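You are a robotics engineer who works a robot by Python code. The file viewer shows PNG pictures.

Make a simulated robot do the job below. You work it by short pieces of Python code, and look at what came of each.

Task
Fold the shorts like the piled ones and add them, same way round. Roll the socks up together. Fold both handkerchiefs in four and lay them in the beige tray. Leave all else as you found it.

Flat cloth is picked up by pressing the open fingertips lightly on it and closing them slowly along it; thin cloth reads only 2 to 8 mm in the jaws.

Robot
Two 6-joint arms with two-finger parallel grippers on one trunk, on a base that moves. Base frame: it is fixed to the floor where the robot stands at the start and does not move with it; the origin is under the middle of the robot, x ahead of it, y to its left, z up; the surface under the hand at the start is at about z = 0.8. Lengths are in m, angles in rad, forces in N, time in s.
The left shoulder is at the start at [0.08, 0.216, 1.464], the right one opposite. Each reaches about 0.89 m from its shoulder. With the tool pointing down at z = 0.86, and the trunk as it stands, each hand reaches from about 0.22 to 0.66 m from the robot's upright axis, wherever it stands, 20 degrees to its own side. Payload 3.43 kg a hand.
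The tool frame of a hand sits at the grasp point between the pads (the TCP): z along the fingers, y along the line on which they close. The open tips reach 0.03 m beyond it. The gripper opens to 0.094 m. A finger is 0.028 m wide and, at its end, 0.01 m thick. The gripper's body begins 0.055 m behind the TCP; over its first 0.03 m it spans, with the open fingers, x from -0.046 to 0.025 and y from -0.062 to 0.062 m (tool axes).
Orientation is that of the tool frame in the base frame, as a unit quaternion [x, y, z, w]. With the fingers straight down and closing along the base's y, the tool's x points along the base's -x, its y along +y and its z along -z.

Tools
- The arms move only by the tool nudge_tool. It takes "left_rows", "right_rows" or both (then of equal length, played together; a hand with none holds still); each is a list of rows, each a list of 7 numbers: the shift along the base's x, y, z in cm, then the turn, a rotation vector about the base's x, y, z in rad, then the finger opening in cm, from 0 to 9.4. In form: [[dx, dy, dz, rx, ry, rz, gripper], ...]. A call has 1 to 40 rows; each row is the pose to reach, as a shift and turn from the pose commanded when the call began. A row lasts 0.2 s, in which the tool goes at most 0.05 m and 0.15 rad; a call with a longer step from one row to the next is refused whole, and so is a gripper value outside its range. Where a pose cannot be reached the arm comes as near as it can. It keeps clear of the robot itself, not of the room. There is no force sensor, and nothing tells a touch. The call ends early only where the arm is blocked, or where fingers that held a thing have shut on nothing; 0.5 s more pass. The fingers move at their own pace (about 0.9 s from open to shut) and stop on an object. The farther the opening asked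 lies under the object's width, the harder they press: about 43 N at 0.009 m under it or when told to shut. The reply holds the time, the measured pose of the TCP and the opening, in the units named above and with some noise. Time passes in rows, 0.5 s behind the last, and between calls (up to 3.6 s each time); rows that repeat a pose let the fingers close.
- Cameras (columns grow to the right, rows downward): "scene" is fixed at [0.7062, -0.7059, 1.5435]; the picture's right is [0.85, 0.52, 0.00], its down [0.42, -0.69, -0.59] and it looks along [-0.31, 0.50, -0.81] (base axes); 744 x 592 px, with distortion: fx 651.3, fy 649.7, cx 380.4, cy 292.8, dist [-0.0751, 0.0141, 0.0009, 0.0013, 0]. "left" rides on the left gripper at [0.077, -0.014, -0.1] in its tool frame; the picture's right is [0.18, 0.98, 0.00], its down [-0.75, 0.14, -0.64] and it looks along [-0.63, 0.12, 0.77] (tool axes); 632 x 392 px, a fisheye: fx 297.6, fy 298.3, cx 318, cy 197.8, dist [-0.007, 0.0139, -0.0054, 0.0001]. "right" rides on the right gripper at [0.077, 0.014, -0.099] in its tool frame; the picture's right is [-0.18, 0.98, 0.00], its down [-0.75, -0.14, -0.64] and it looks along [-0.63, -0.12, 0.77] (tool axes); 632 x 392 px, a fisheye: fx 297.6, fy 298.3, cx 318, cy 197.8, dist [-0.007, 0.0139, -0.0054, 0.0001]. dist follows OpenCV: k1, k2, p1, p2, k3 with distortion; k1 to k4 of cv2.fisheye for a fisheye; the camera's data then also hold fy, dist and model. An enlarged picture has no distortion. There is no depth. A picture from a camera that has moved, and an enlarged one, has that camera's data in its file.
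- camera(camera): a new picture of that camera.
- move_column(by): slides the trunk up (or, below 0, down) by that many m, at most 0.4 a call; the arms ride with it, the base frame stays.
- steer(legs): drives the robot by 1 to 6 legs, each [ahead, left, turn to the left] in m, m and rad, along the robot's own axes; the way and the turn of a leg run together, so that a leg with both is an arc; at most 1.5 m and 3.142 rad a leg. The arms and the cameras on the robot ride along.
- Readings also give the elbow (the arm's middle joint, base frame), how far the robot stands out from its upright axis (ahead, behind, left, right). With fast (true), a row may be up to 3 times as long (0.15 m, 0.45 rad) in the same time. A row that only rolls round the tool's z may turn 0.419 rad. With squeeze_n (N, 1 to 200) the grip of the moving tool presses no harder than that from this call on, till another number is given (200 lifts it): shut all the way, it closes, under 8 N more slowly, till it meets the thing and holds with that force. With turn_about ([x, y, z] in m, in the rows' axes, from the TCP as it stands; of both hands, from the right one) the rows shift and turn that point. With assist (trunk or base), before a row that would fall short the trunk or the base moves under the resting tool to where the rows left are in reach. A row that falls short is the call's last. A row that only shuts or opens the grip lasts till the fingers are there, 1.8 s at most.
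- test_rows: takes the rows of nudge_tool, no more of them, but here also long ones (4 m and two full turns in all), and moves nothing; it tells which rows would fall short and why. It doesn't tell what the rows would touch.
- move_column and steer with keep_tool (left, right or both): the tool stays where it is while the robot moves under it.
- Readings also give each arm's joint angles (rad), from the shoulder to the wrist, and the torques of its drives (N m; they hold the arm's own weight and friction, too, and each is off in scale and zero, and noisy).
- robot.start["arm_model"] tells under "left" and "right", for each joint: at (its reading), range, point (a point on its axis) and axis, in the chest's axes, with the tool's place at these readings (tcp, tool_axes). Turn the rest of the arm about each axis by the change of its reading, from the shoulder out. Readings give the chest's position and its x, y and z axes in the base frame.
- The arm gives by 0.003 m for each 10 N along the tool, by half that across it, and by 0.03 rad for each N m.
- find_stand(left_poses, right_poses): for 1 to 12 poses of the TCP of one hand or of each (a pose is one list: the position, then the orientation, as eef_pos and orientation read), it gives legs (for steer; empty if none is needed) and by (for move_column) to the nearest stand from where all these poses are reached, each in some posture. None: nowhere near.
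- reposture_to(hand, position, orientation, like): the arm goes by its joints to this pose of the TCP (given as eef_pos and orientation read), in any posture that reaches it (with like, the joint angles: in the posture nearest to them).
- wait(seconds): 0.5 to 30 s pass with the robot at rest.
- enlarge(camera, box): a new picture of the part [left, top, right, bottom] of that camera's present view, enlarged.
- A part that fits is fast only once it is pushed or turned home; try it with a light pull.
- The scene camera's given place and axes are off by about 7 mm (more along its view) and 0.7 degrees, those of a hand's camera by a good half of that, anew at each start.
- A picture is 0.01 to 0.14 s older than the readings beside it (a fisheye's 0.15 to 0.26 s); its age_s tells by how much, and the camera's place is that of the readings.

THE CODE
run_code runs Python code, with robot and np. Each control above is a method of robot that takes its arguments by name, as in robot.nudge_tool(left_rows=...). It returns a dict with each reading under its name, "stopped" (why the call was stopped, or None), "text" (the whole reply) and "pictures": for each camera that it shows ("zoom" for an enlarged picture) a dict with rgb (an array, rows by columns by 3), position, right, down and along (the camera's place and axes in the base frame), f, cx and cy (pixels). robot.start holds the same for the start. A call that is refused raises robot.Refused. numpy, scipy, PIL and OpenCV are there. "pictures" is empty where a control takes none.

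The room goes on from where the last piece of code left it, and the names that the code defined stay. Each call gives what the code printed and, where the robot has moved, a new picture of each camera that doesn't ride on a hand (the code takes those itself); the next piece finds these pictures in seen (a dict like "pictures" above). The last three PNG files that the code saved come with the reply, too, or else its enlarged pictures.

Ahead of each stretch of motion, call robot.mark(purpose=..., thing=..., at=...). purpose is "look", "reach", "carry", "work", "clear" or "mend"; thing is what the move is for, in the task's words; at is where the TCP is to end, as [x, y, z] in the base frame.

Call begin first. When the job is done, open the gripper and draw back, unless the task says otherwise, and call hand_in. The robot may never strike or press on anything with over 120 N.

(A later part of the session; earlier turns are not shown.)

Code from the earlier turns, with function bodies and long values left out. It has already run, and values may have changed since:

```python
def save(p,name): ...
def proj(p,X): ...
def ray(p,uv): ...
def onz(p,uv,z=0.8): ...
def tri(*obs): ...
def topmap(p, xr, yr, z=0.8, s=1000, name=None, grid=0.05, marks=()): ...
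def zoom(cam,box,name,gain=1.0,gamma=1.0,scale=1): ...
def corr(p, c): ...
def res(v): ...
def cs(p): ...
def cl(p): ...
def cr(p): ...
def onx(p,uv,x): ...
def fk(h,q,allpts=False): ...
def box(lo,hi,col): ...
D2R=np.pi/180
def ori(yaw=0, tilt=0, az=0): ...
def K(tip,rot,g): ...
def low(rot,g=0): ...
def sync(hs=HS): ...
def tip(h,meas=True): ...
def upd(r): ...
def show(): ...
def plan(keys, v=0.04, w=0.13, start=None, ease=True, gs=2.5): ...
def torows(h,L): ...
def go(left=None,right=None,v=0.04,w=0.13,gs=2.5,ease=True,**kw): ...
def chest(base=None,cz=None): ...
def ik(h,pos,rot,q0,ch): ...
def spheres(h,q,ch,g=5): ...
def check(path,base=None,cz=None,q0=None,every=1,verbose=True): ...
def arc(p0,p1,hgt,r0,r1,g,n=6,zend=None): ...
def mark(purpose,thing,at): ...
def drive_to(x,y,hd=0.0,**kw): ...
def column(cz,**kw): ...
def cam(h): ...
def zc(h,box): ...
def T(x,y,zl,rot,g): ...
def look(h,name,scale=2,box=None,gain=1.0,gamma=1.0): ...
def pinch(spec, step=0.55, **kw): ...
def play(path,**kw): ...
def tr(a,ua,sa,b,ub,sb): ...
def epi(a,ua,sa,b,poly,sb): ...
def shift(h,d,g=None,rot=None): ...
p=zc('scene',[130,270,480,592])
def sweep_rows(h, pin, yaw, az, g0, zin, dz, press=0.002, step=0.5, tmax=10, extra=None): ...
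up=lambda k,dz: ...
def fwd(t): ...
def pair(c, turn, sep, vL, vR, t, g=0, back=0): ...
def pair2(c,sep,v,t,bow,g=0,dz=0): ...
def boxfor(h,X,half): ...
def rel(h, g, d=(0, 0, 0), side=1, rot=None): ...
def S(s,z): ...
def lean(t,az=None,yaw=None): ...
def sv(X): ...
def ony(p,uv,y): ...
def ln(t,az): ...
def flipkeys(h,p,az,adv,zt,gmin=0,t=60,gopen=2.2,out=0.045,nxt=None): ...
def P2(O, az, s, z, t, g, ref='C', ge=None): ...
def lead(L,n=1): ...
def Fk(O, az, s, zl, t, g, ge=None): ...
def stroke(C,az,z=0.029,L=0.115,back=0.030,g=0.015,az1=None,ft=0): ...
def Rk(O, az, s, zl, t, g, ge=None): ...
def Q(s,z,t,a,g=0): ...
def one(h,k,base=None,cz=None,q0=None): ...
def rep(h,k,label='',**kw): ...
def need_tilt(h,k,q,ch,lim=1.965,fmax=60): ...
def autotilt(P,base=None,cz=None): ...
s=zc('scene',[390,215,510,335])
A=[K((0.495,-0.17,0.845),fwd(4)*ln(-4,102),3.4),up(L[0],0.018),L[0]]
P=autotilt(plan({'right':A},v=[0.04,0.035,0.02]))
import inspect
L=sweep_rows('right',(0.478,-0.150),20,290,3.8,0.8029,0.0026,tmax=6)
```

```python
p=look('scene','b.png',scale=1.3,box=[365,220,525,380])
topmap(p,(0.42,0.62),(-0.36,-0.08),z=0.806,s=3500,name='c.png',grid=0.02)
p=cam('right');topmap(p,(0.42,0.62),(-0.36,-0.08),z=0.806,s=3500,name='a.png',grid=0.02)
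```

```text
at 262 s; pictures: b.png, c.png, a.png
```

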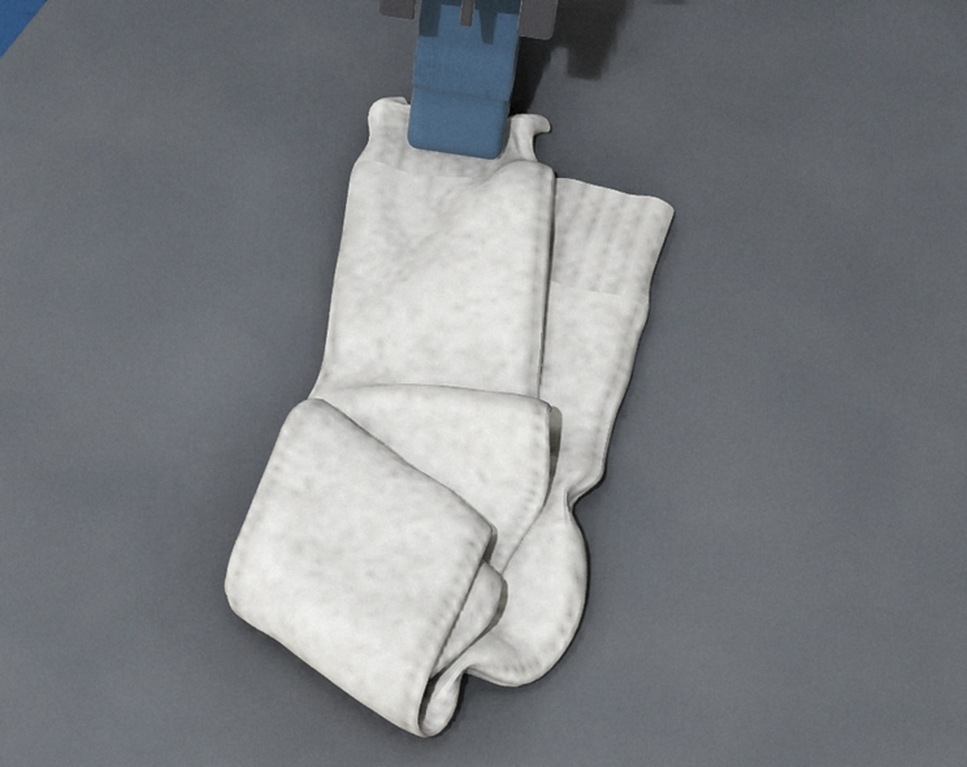

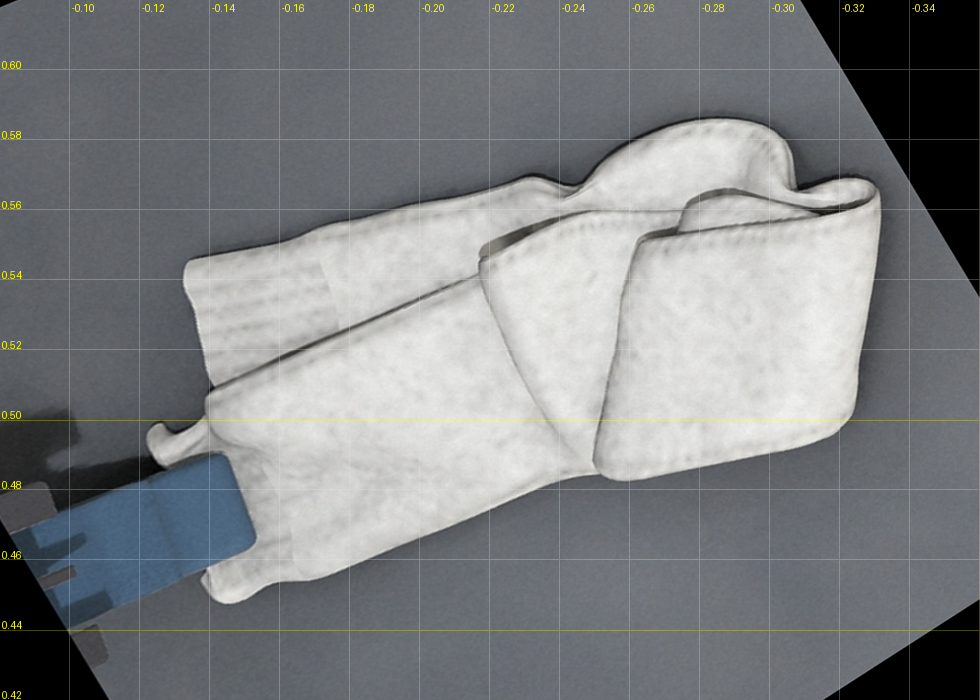

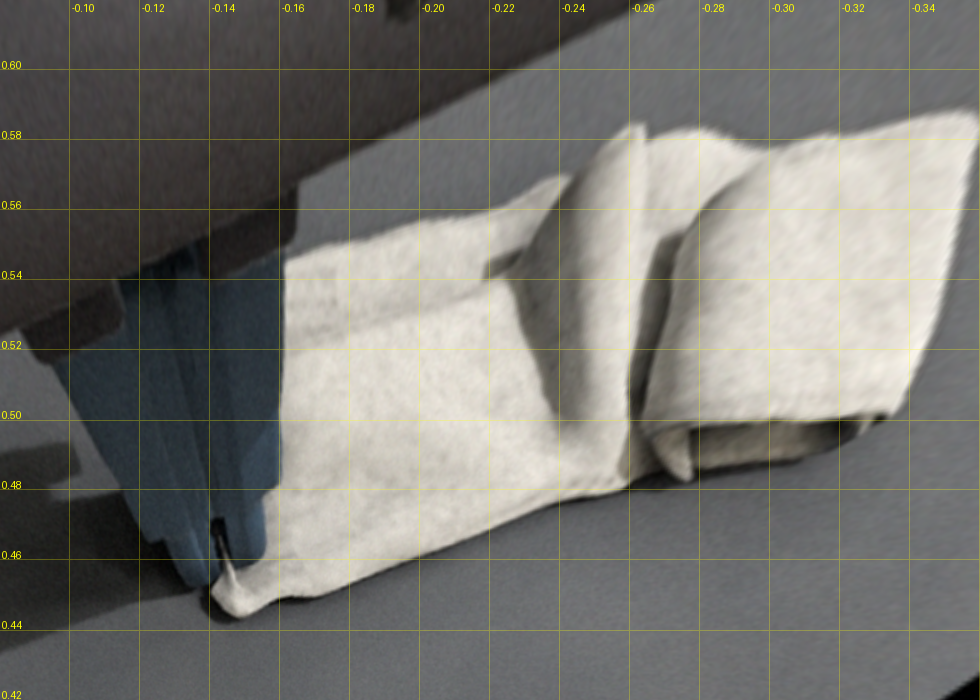

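```python
mark('carry','socks',(0.514,-0.146,0.838))
go(right=[K((0.482,-0.148,0.822),ori(17,6,287),0),K((0.507,-0.148,0.824),ori(8,6,278),0),K((0.514,-0.145,0.808),ori(4,6,274),0)],v=0.022)
show()
p=look('scene','b.png',scale=1.3,box=[365,220,525,380])
topmap(p,(0.42,0.62),(-0.36,-0.08),z=0.806,s=3500,name='c.png',grid=0.02)
look('right','a.png',scale=1.6,box=[90,60,430,260])
```

```text
left tip [0.5401 0.2495 0.9803] err mm [-0.5  0.1  0.6] rot 0.002 open 0.0493 q [0.154, 0.14, 0.0, 2.185, 0.066, -1.925, -0.813] tau [-0.79, 10.48, 1.22, 7.55, 0.08, 0.53, 0.1]
right tip [ 0.5137 -0.1448  0.8094] err mm [-0.3  0.2  1.4] rot 0.003 open 0.0024 q [-0.272, 0.188, 0.0, 1.599, -0.105, -1.805, 0.171] tau [0.32, 9.54, 0.04, 4.89, -0.12, 0.13, -0.16]
t 263.1 base [0.0251, -0.0117, -0.008] chest [0.0258, -0.0141, 1.3601]
at 263 s; pictures: scene, b.png, c.png, a.png
```

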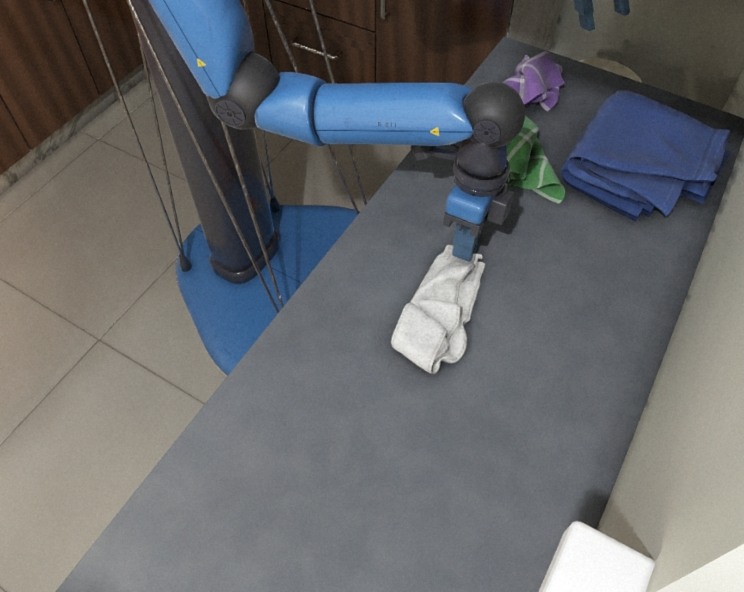

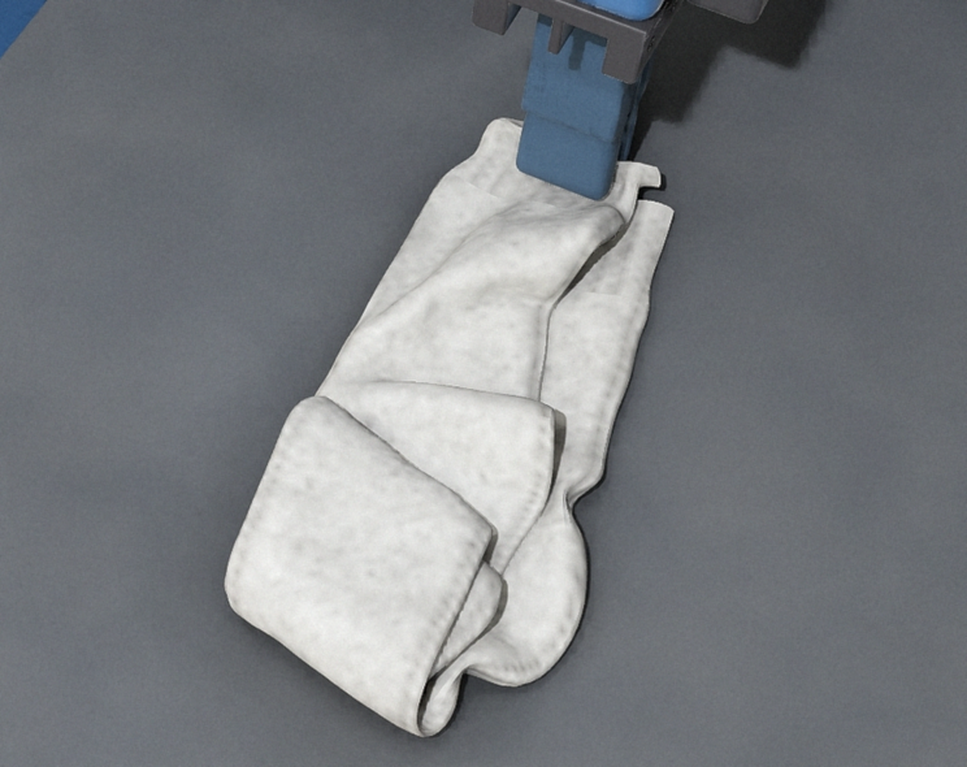

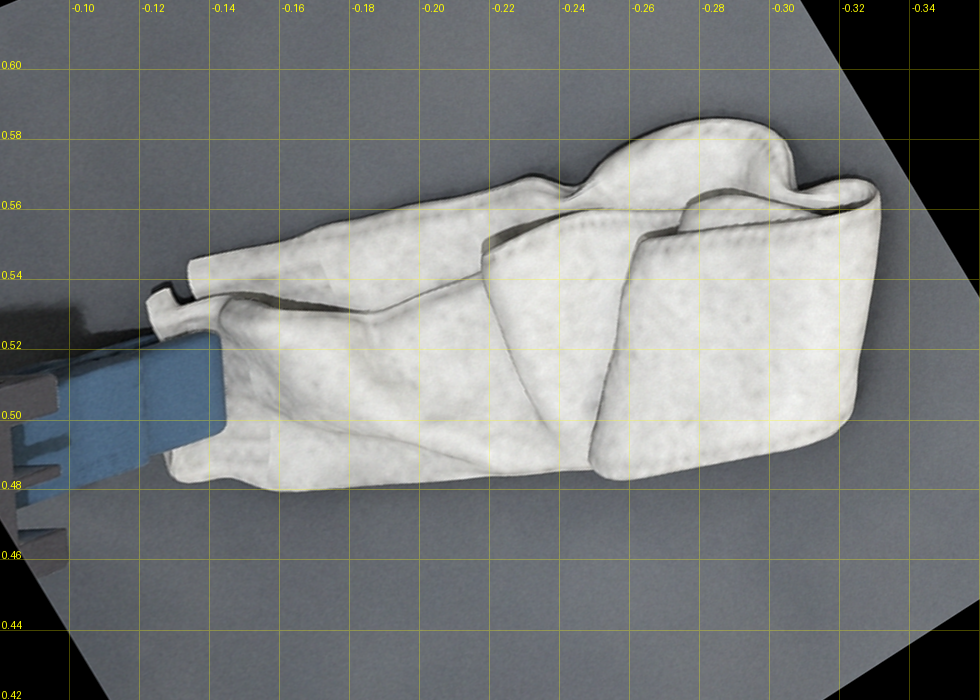

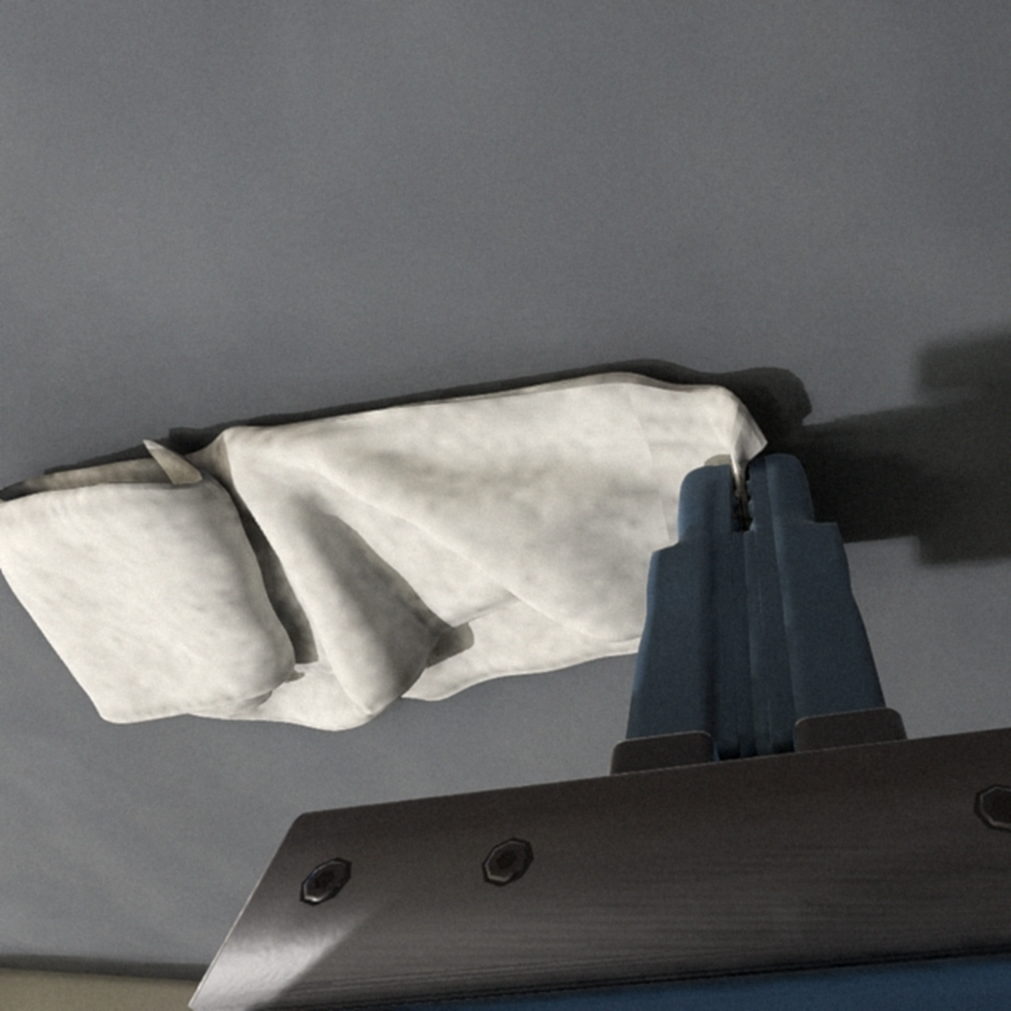

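```python
def CK(xy,zl,az,t=-15,g=0.006):
    # the rear finger's lowest (rear) corner at xy, zl over the table
    return Rk(xy,az,0.01*np.cos(t*D2R),zl,t,g)
mark('clear','socks',(0.516,-0.14,0.87))
k0=K((0.5135,-0.136,0.809),ori(4,4,274),1.8)
P=plan({'right':[k0]},v=0.02,gs=0.9)
P2_=plan({'right':[K((0.514,-0.137,0.832),ori(3,0,274),1.8),CK((0.522,-0.22),0.058,88,-8,0.012),CK((0.527,-0.308),0.042,83,-14)]},v=0.04,start={'right':P['right'][-1]})
play({'right':P['right']+[P['right'][-1]]+P2_['right']})
show()
p=look('scene','b.png',scale=1.3,box=[365,220,525,380])
pr=look('right','a.png',scale=1.6,box=[190,40,600,260])
topmap(pr,(0.42,0.62),(-0.36,-0.08),z=0.806,s=3500,name='c.png',grid=0.02)
```

```text
left tip [0.5404 0.2491 0.9802] err mm [-0.2 -0.3  0.5] rot 0.002 open 0.0493 q [0.154, 0.14, 0.0, 2.185, 0.066, -1.925, -0.813] tau [-1.1, 10.59, 0.81, 7.49, -0.03, 0.5, 0.12]
right tip [ 0.5275 -0.2961  0.8456] err mm [-1.1 -0.6  0.5] rot 0.004 open 0.0067 q [0.278, 0.23, 0.0, 1.639, 0.258, -1.899, -0.084] tau [-0.48, 10.3, -0.16, 4.95, 0.23, 0.17, -0.1]
t 265.4 base [0.0251, -0.0117, -0.008] chest [0.0262, -0.0146, 1.3601]
at 265 s; pictures: scene, b.png, a.png, c.png
```

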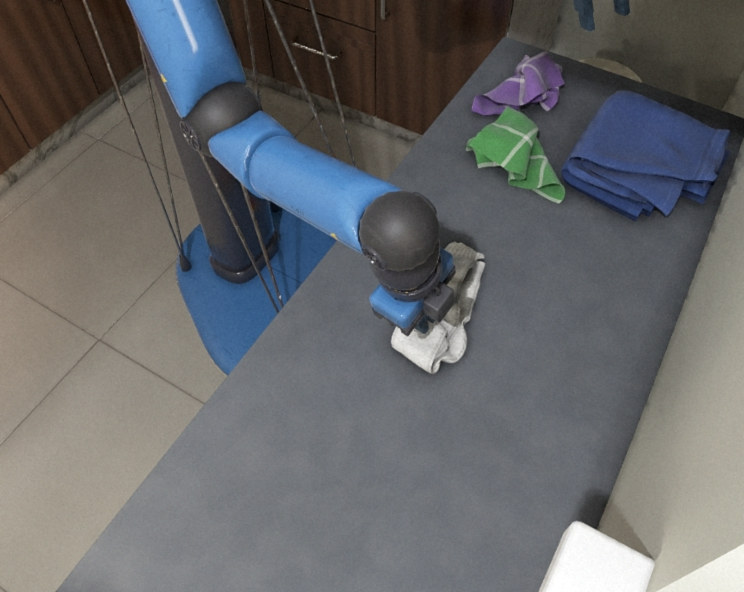

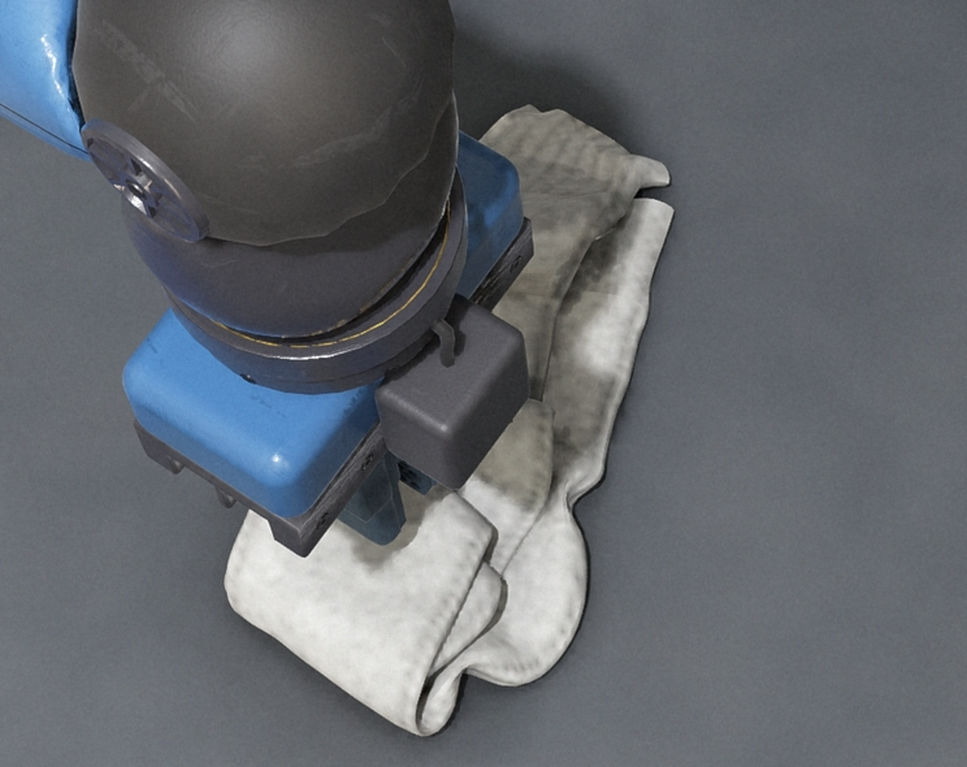

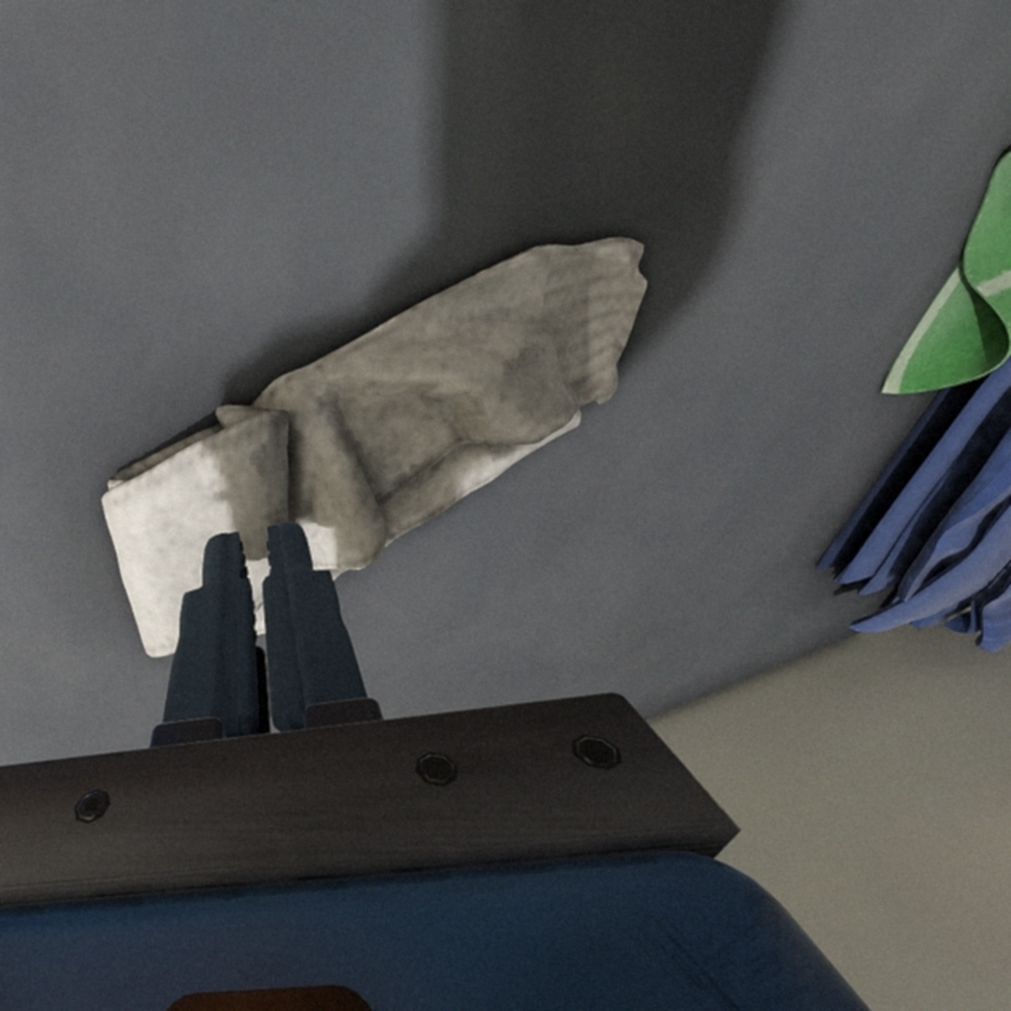

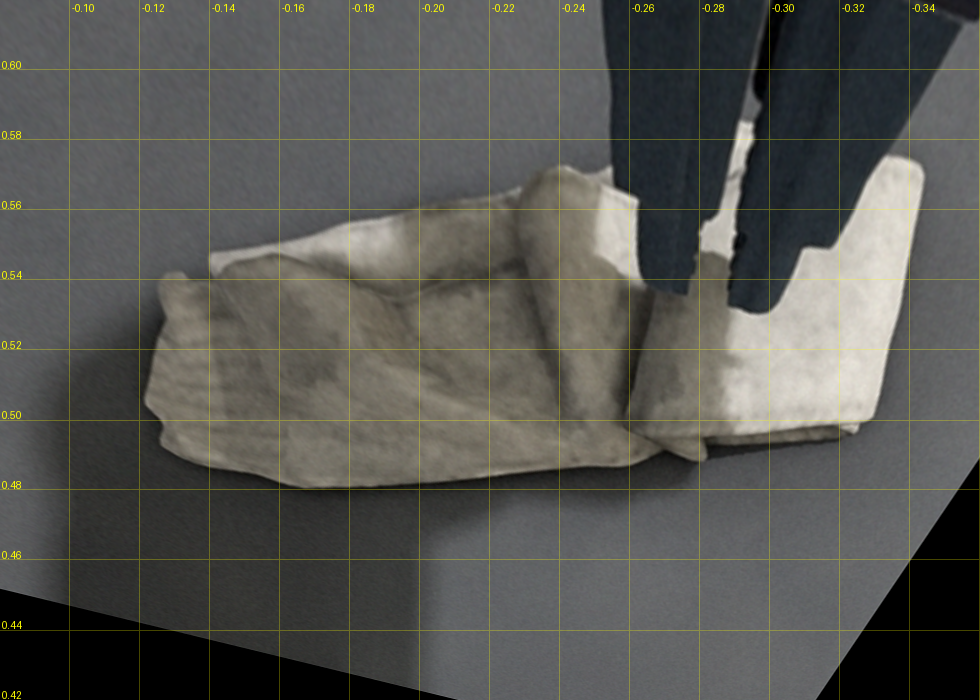

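```python
mark('work','socks',(0.528,-0.262,0.85))
go(right=[CK((0.528,-0.313),0.0135,82,-15),CK((0.530,-0.295),0.014,85,-15),CK((0.531,-0.272),0.0165,90,-13)],v=[0.02,0.012,0.012])
show()
p=look('scene','b.png',scale=1.3,box=[365,220,525,380])
pr=look('right','a.png',scale=1.6,box=[190,60,500,260])
topmap(pr,(0.42,0.62),(-0.36,-0.08),z=0.806,s=3500,name='c.png',grid=0.02)
```

```text
left tip [0.5403 0.2495 0.9801] err mm [-0.3  0.1  0.4] rot 0.002 open 0.0493 q [0.154, 0.14, 0.0, 2.185, 0.066, -1.925, -0.813] tau [-0.9, 10.37, 1.16, 7.95, 0.1, 0.49, 0.16]
right tip [ 0.5301 -0.2587  0.8202] err mm [-0.9  0.6  0.7] rot 0.005 open 0.0058 q [0.18, 0.222, 0.0, 1.574, 0.23, -1.833, -0.129] tau [0.47, 10.45, -0.08, 4.58, 0.39, 0.01, -0.16]
t 267.2 base [0.0251, -0.0117, -0.008] chest [0.0261, -0.0141, 1.3601]
at 267 s; pictures: scene, b.png, a.png, c.png
```

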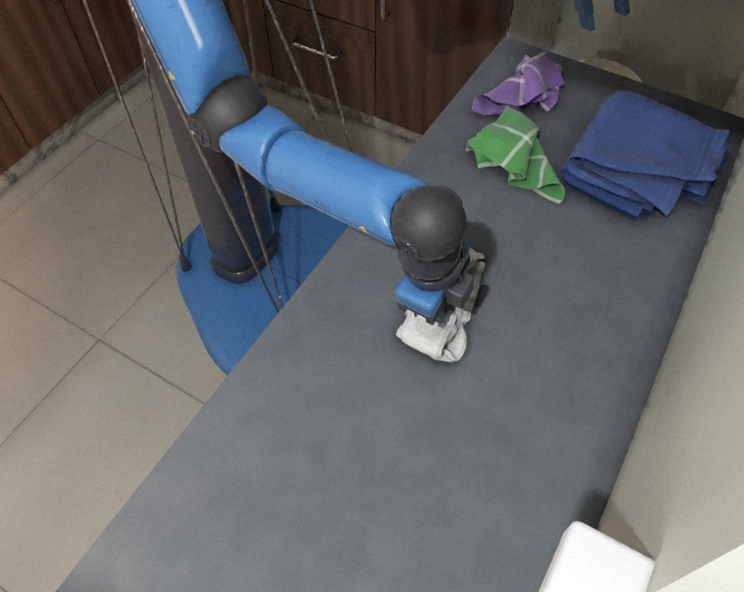

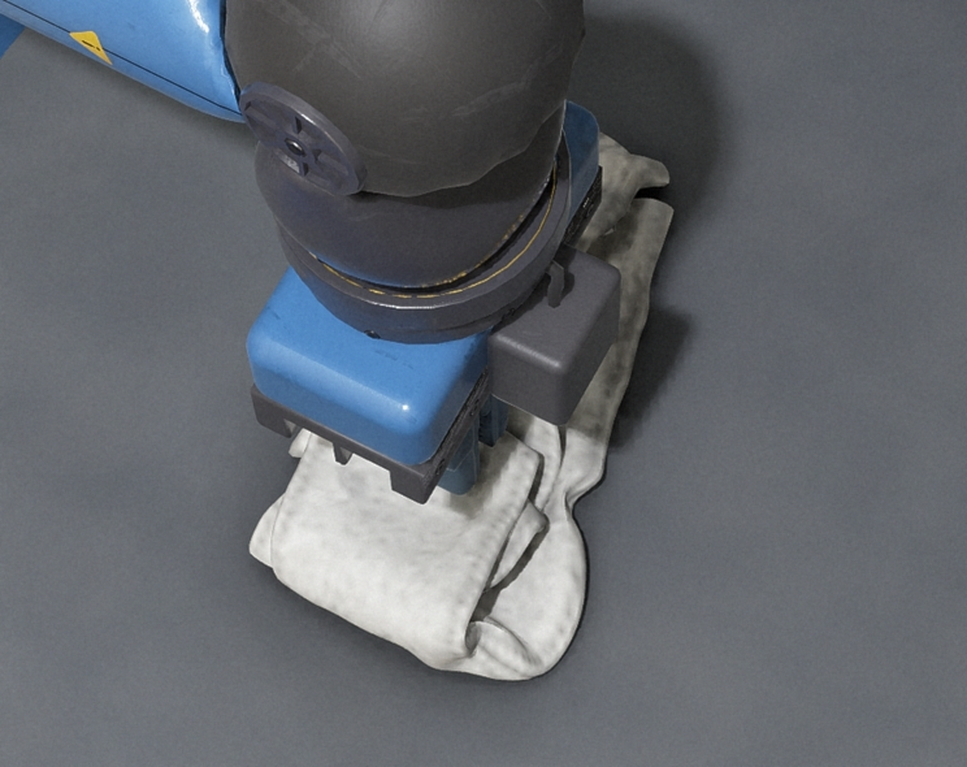

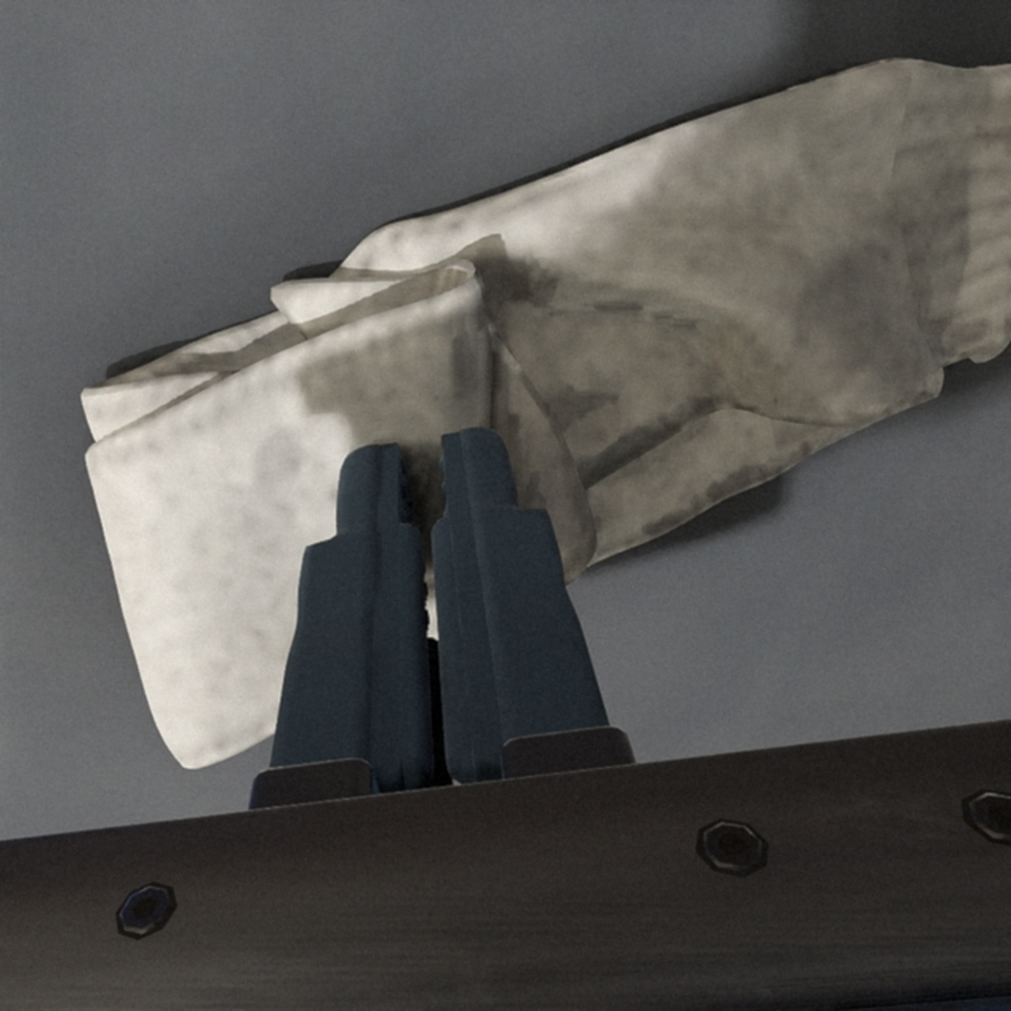

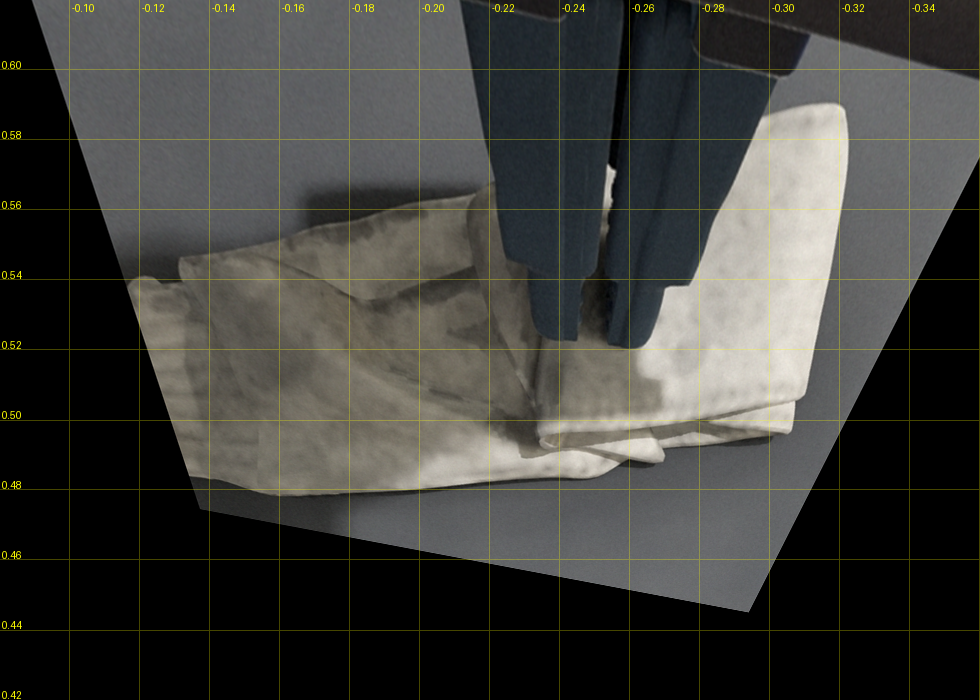

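```python
go(right=[CK((0.531,-0.255),0.0175,94,-12),CK((0.530,-0.238),0.0185,98,-11)],v=[0.012,0.012])
show()
p=look('scene','b.png',scale=1.3,box=[365,220,525,380])
pr=look('right','a.png',scale=1.6,box=[190,60,500,260])
topmap(pr,(0.42,0.62),(-0.36,-0.08),z=0.815,s=3500,name='c.png',grid=0.02)
```

```text
left tip [0.5403 0.2495 0.9801] err mm [-0.3  0.1  0.4] rot 0.002 open 0.0493 q [0.154, 0.14, 0.0, 2.185, 0.066, -1.925, -0.813] tau [-0.69, 10.39, 0.81, 7.7, 0.11, 0.48, 0.13]
right tip [ 0.5273 -0.2247  0.8219] err mm [-1.   0.7  0.9] rot 0.006 open 0.0058 q [0.079, 0.215, 0.0, 1.595, 0.188, -1.847, -0.176] tau [0.5, 10.25, -0.12, 4.55, 0.35, 0.04, -0.14]
t 268.6 base [0.0251, -0.0117, -0.008] chest [0.0261, -0.014, 1.3601]
at 269 s; pictures: scene, b.png, a.png, c.png
```

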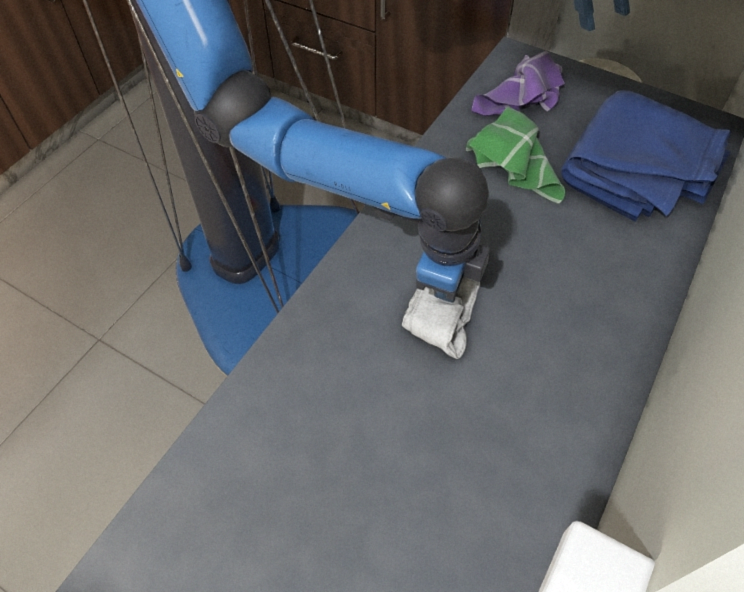

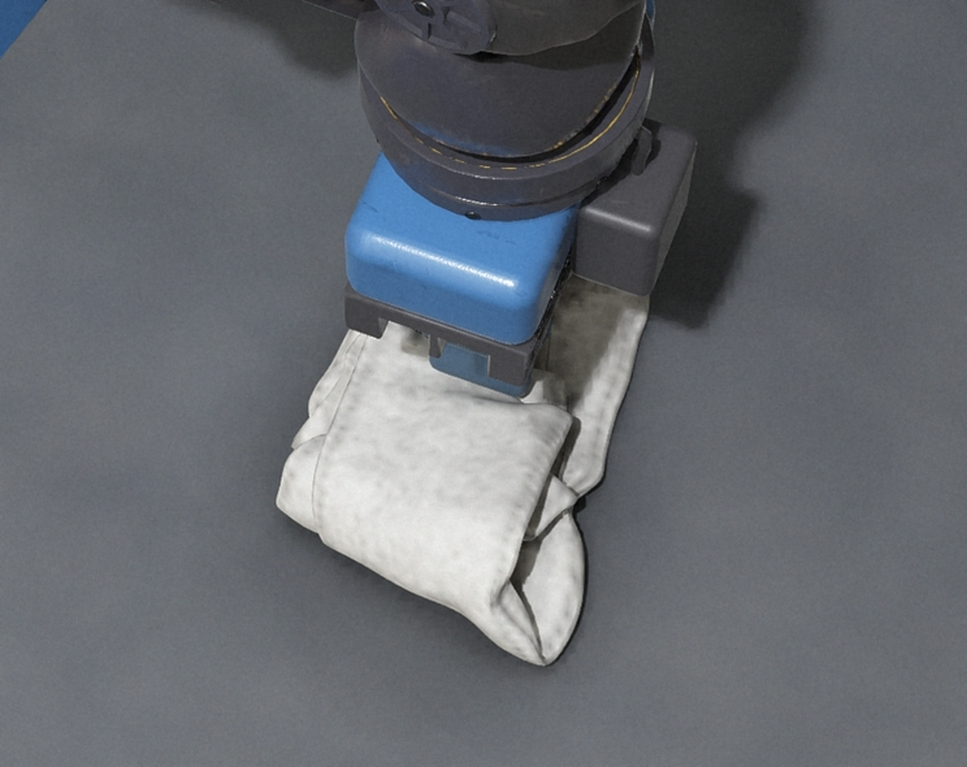

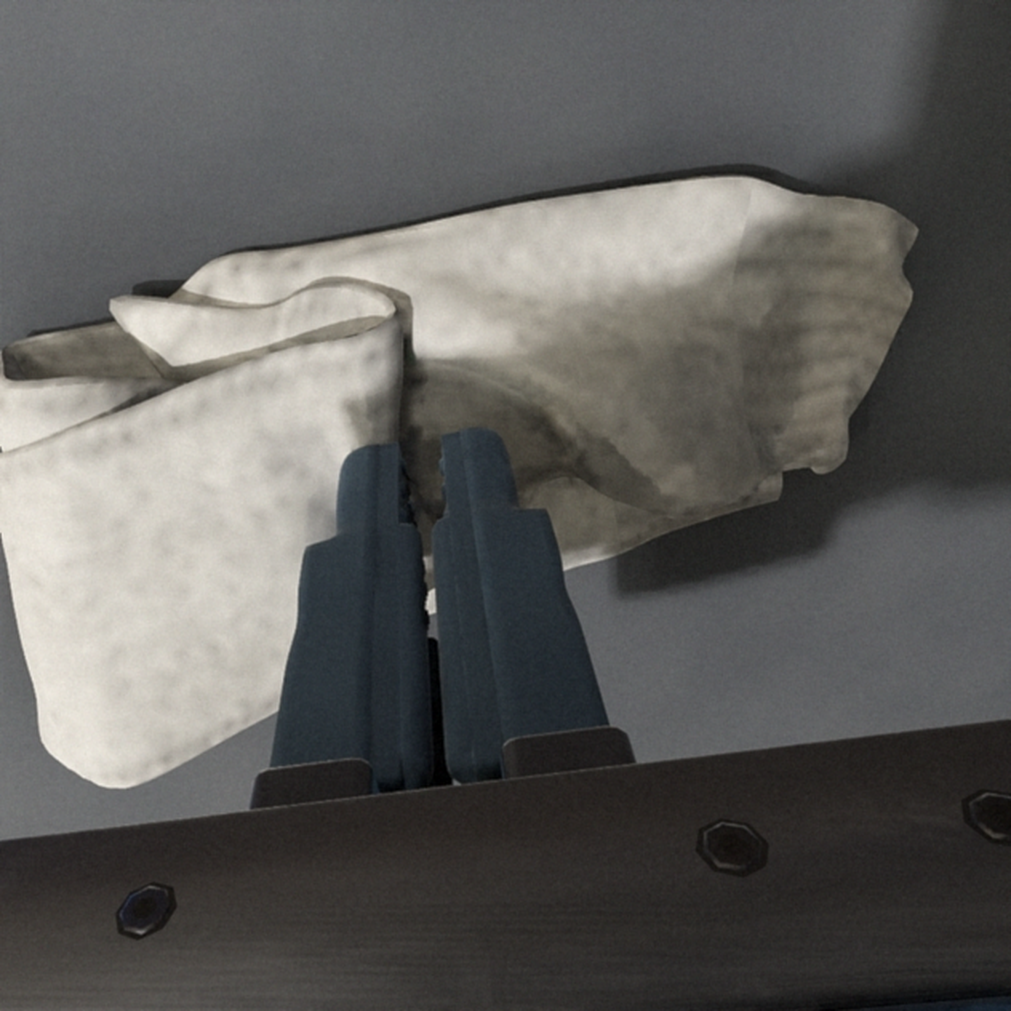

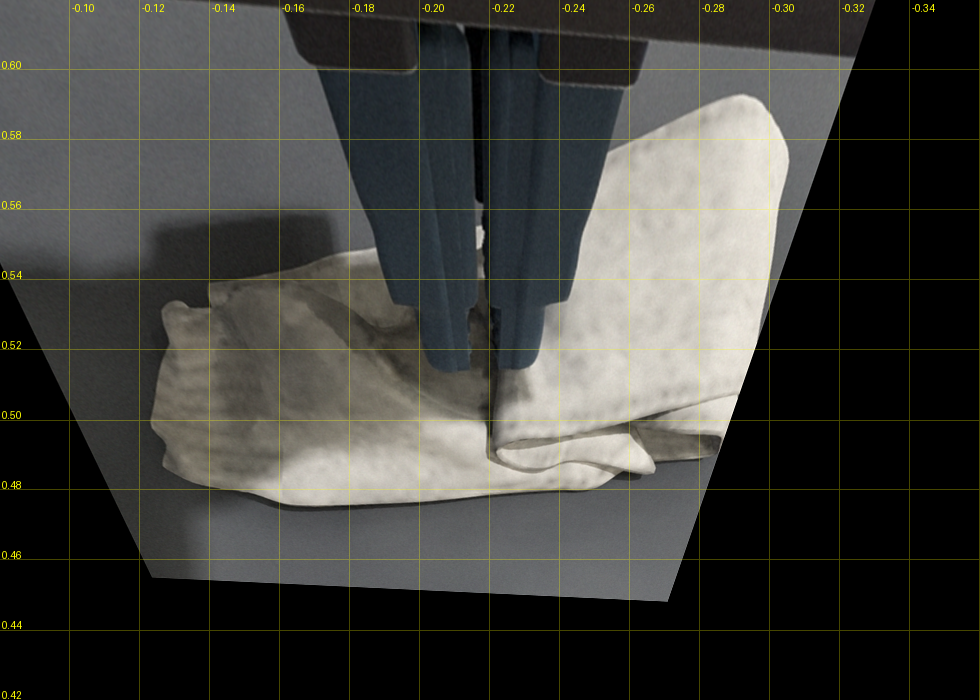

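```python
mark('work','socks',(0.528,-0.22,0.85))
go(right=[CK((0.530,-0.240),0.040,96,-11),CK((0.531,-0.272),0.043,88,-14),CK((0.532,-0.279),0.0155,85,-15),CK((0.533,-0.26),0.017,88,-15),CK((0.533,-0.24),0.0195,93,-13)],v=[0.025,0.03,0.02,0.012,0.012])
show()
p=look('scene','b.png',scale=1.3,box=[365,220,525,380])
pr=look('right','a.png',scale=1.6,box=[170,60,480,260])
topmap(pr,(0.42,0.62),(-0.36,-0.08),z=0.815,s=3500,name='c.png',grid=0.02)
```

```text
left tip [0.5403 0.2496 0.9801] err mm [-0.3  0.2  0.4] rot 0.002 open 0.0493 q [0.154, 0.14, 0.0, 2.185, 0.066, -1.925, -0.813] tau [-0.98, 10.42, 1.06, 7.81, 0.08, 0.5, 0.09]
right tip [ 0.5318 -0.227   0.8229] err mm [-0.5  0.4  0.5] rot 0.005 open 0.0058 q [0.105, 0.222, 0.0, 1.581, 0.229, -1.836, -0.106] tau [0.4, 10.92, -0.29, 4.38, 0.4, 0.0, -0.13]
t 270.5 base [0.0251, -0.0117, -0.008] chest [0.0261, -0.0139, 1.3601]
at 271 s; pictures: scene, b.png, a.png, c.png
```

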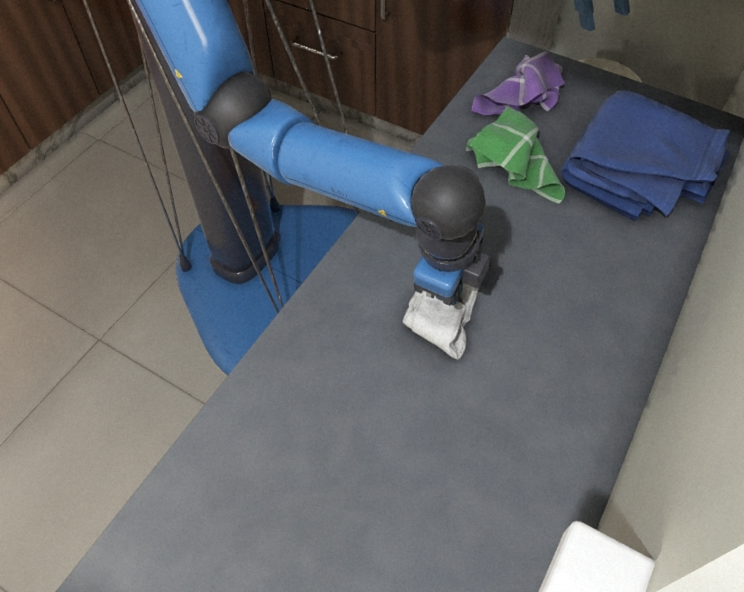

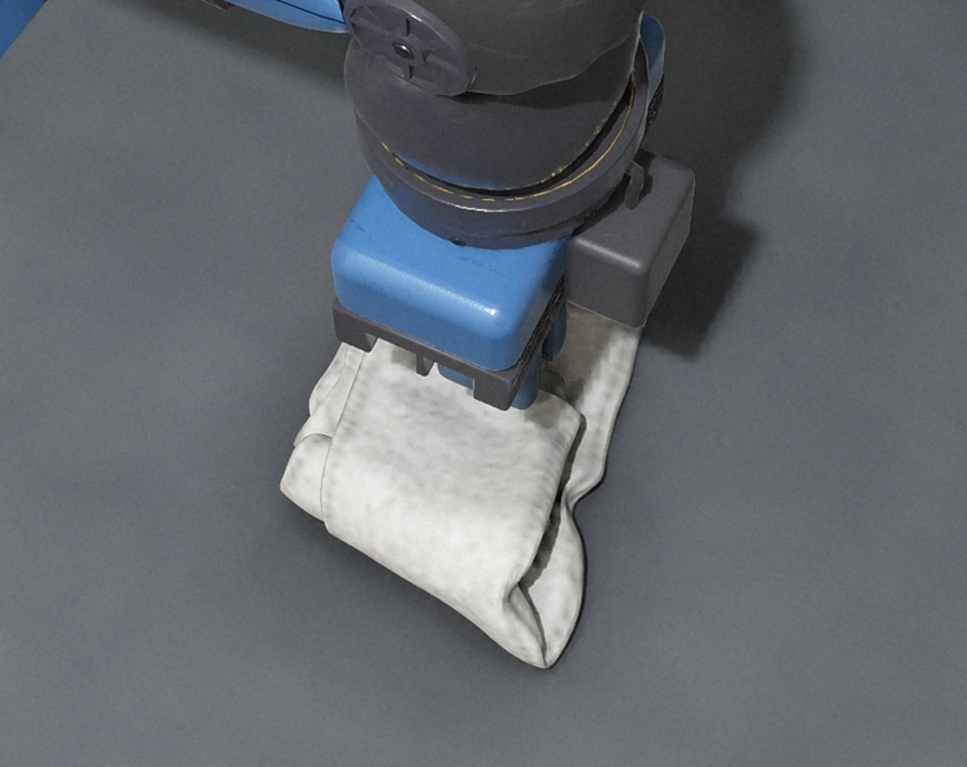

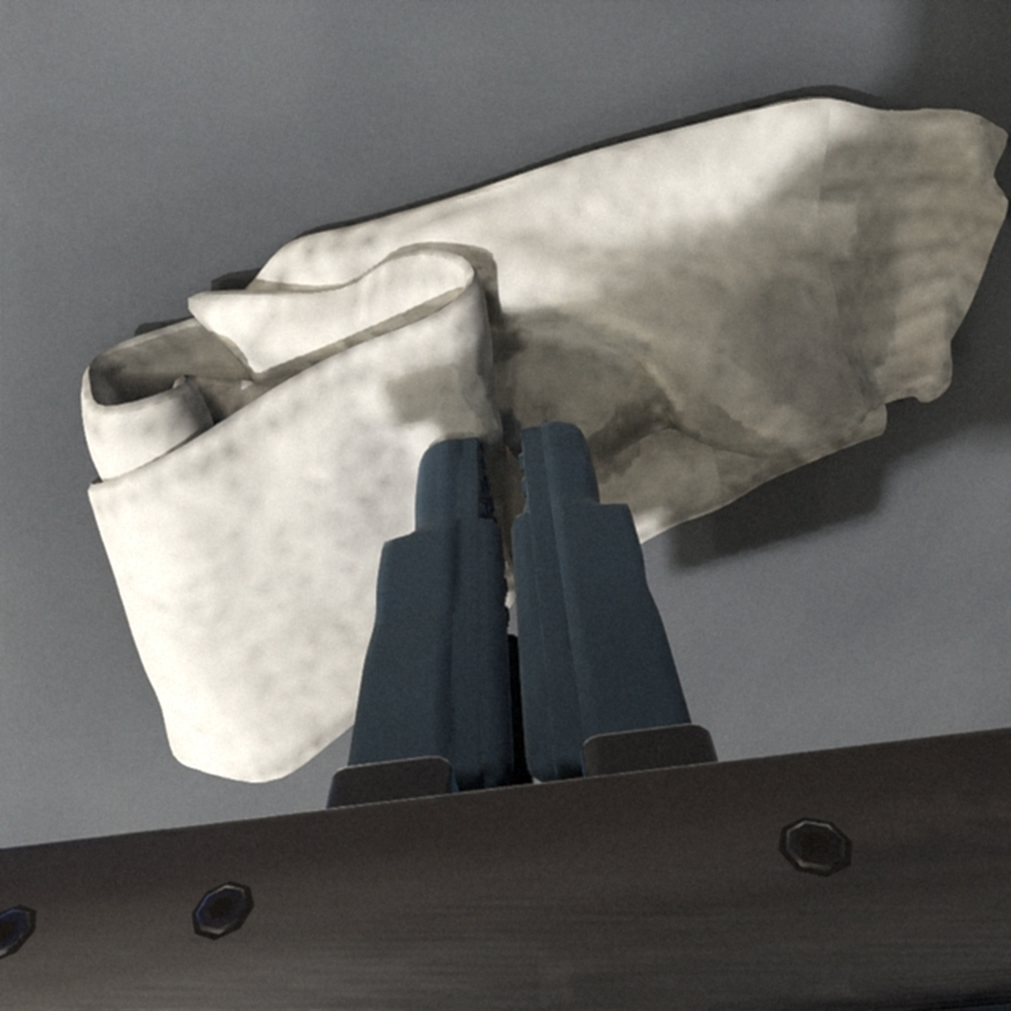

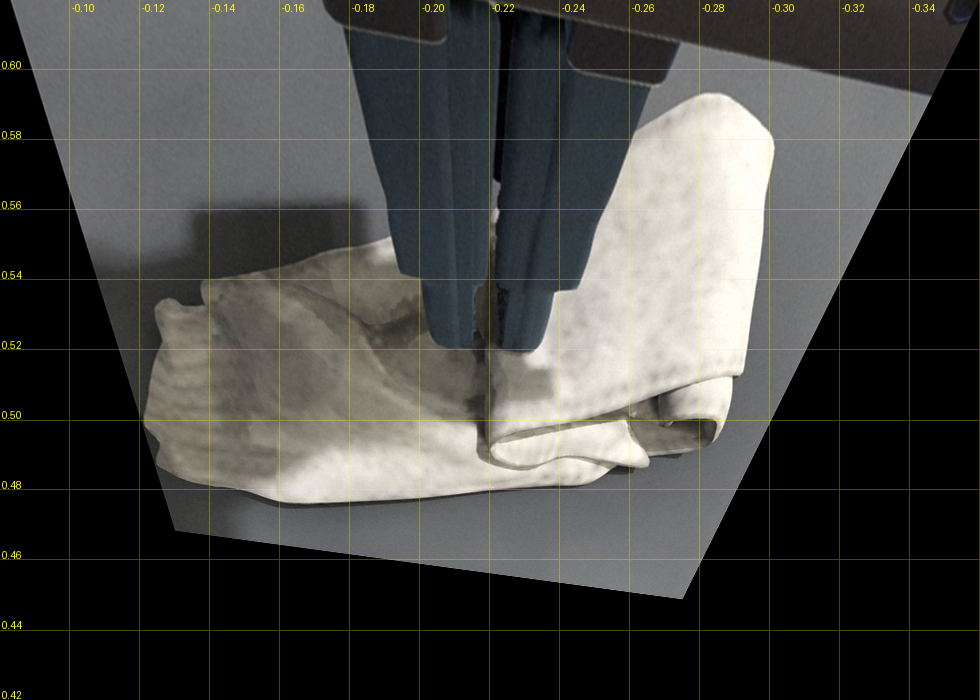

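```python
mark('work','socks',(0.53,-0.235,0.845))
P=plan({'right':[CK((0.533,-0.242),0.038,92,-13),CK((0.533,-0.272),0.040,87,-15),CK((0.533,-0.277),0.012,85,-15)]},v=[0.025,0.03,0.016])
Q=plan({'right':[CK((0.534,-0.262),0.012,88,-15),CK((0.534,-0.248),0.0135,91,-14)]},v=0.010,start={'right':P['right'][-1]})
play({'right':P['right']+[P['right'][-1]]+Q['right']})
show()
p=look('scene','b.png',scale=1.3,box=[365,220,525,380])
pr=look('right','a.png',scale=1.6,box=[170,60,480,260])
topmap(pr,(0.42,0.62),(-0.36,-0.08),z=0.815,s=3500,name='c.png',grid=0.02)
```

```text
left tip [0.5403 0.2495 0.9801] err mm [-0.3  0.1  0.4] rot 0.002 open 0.0493 q [0.154, 0.14, 0.0, 2.185, 0.066, -1.925, -0.813] tau [-1.06, 10.56, 1.02, 7.56, 0.07, 0.51, 0.13]
right tip [ 0.5328 -0.2353  0.8175] err mm [-1.   0.1  0.8] rot 0.003 open 0.0058 q [0.133, 0.223, 0.0, 1.56, 0.246, -1.817, -0.105] tau [0.2, 10.68, -0.25, 4.7, 0.42, -0.12, -0.1]
t 272.8 base [0.0251, -0.0117, -0.008] chest [0.026, -0.014, 1.3601]
at 273 s; pictures: scene, b.png, a.png, c.png
```

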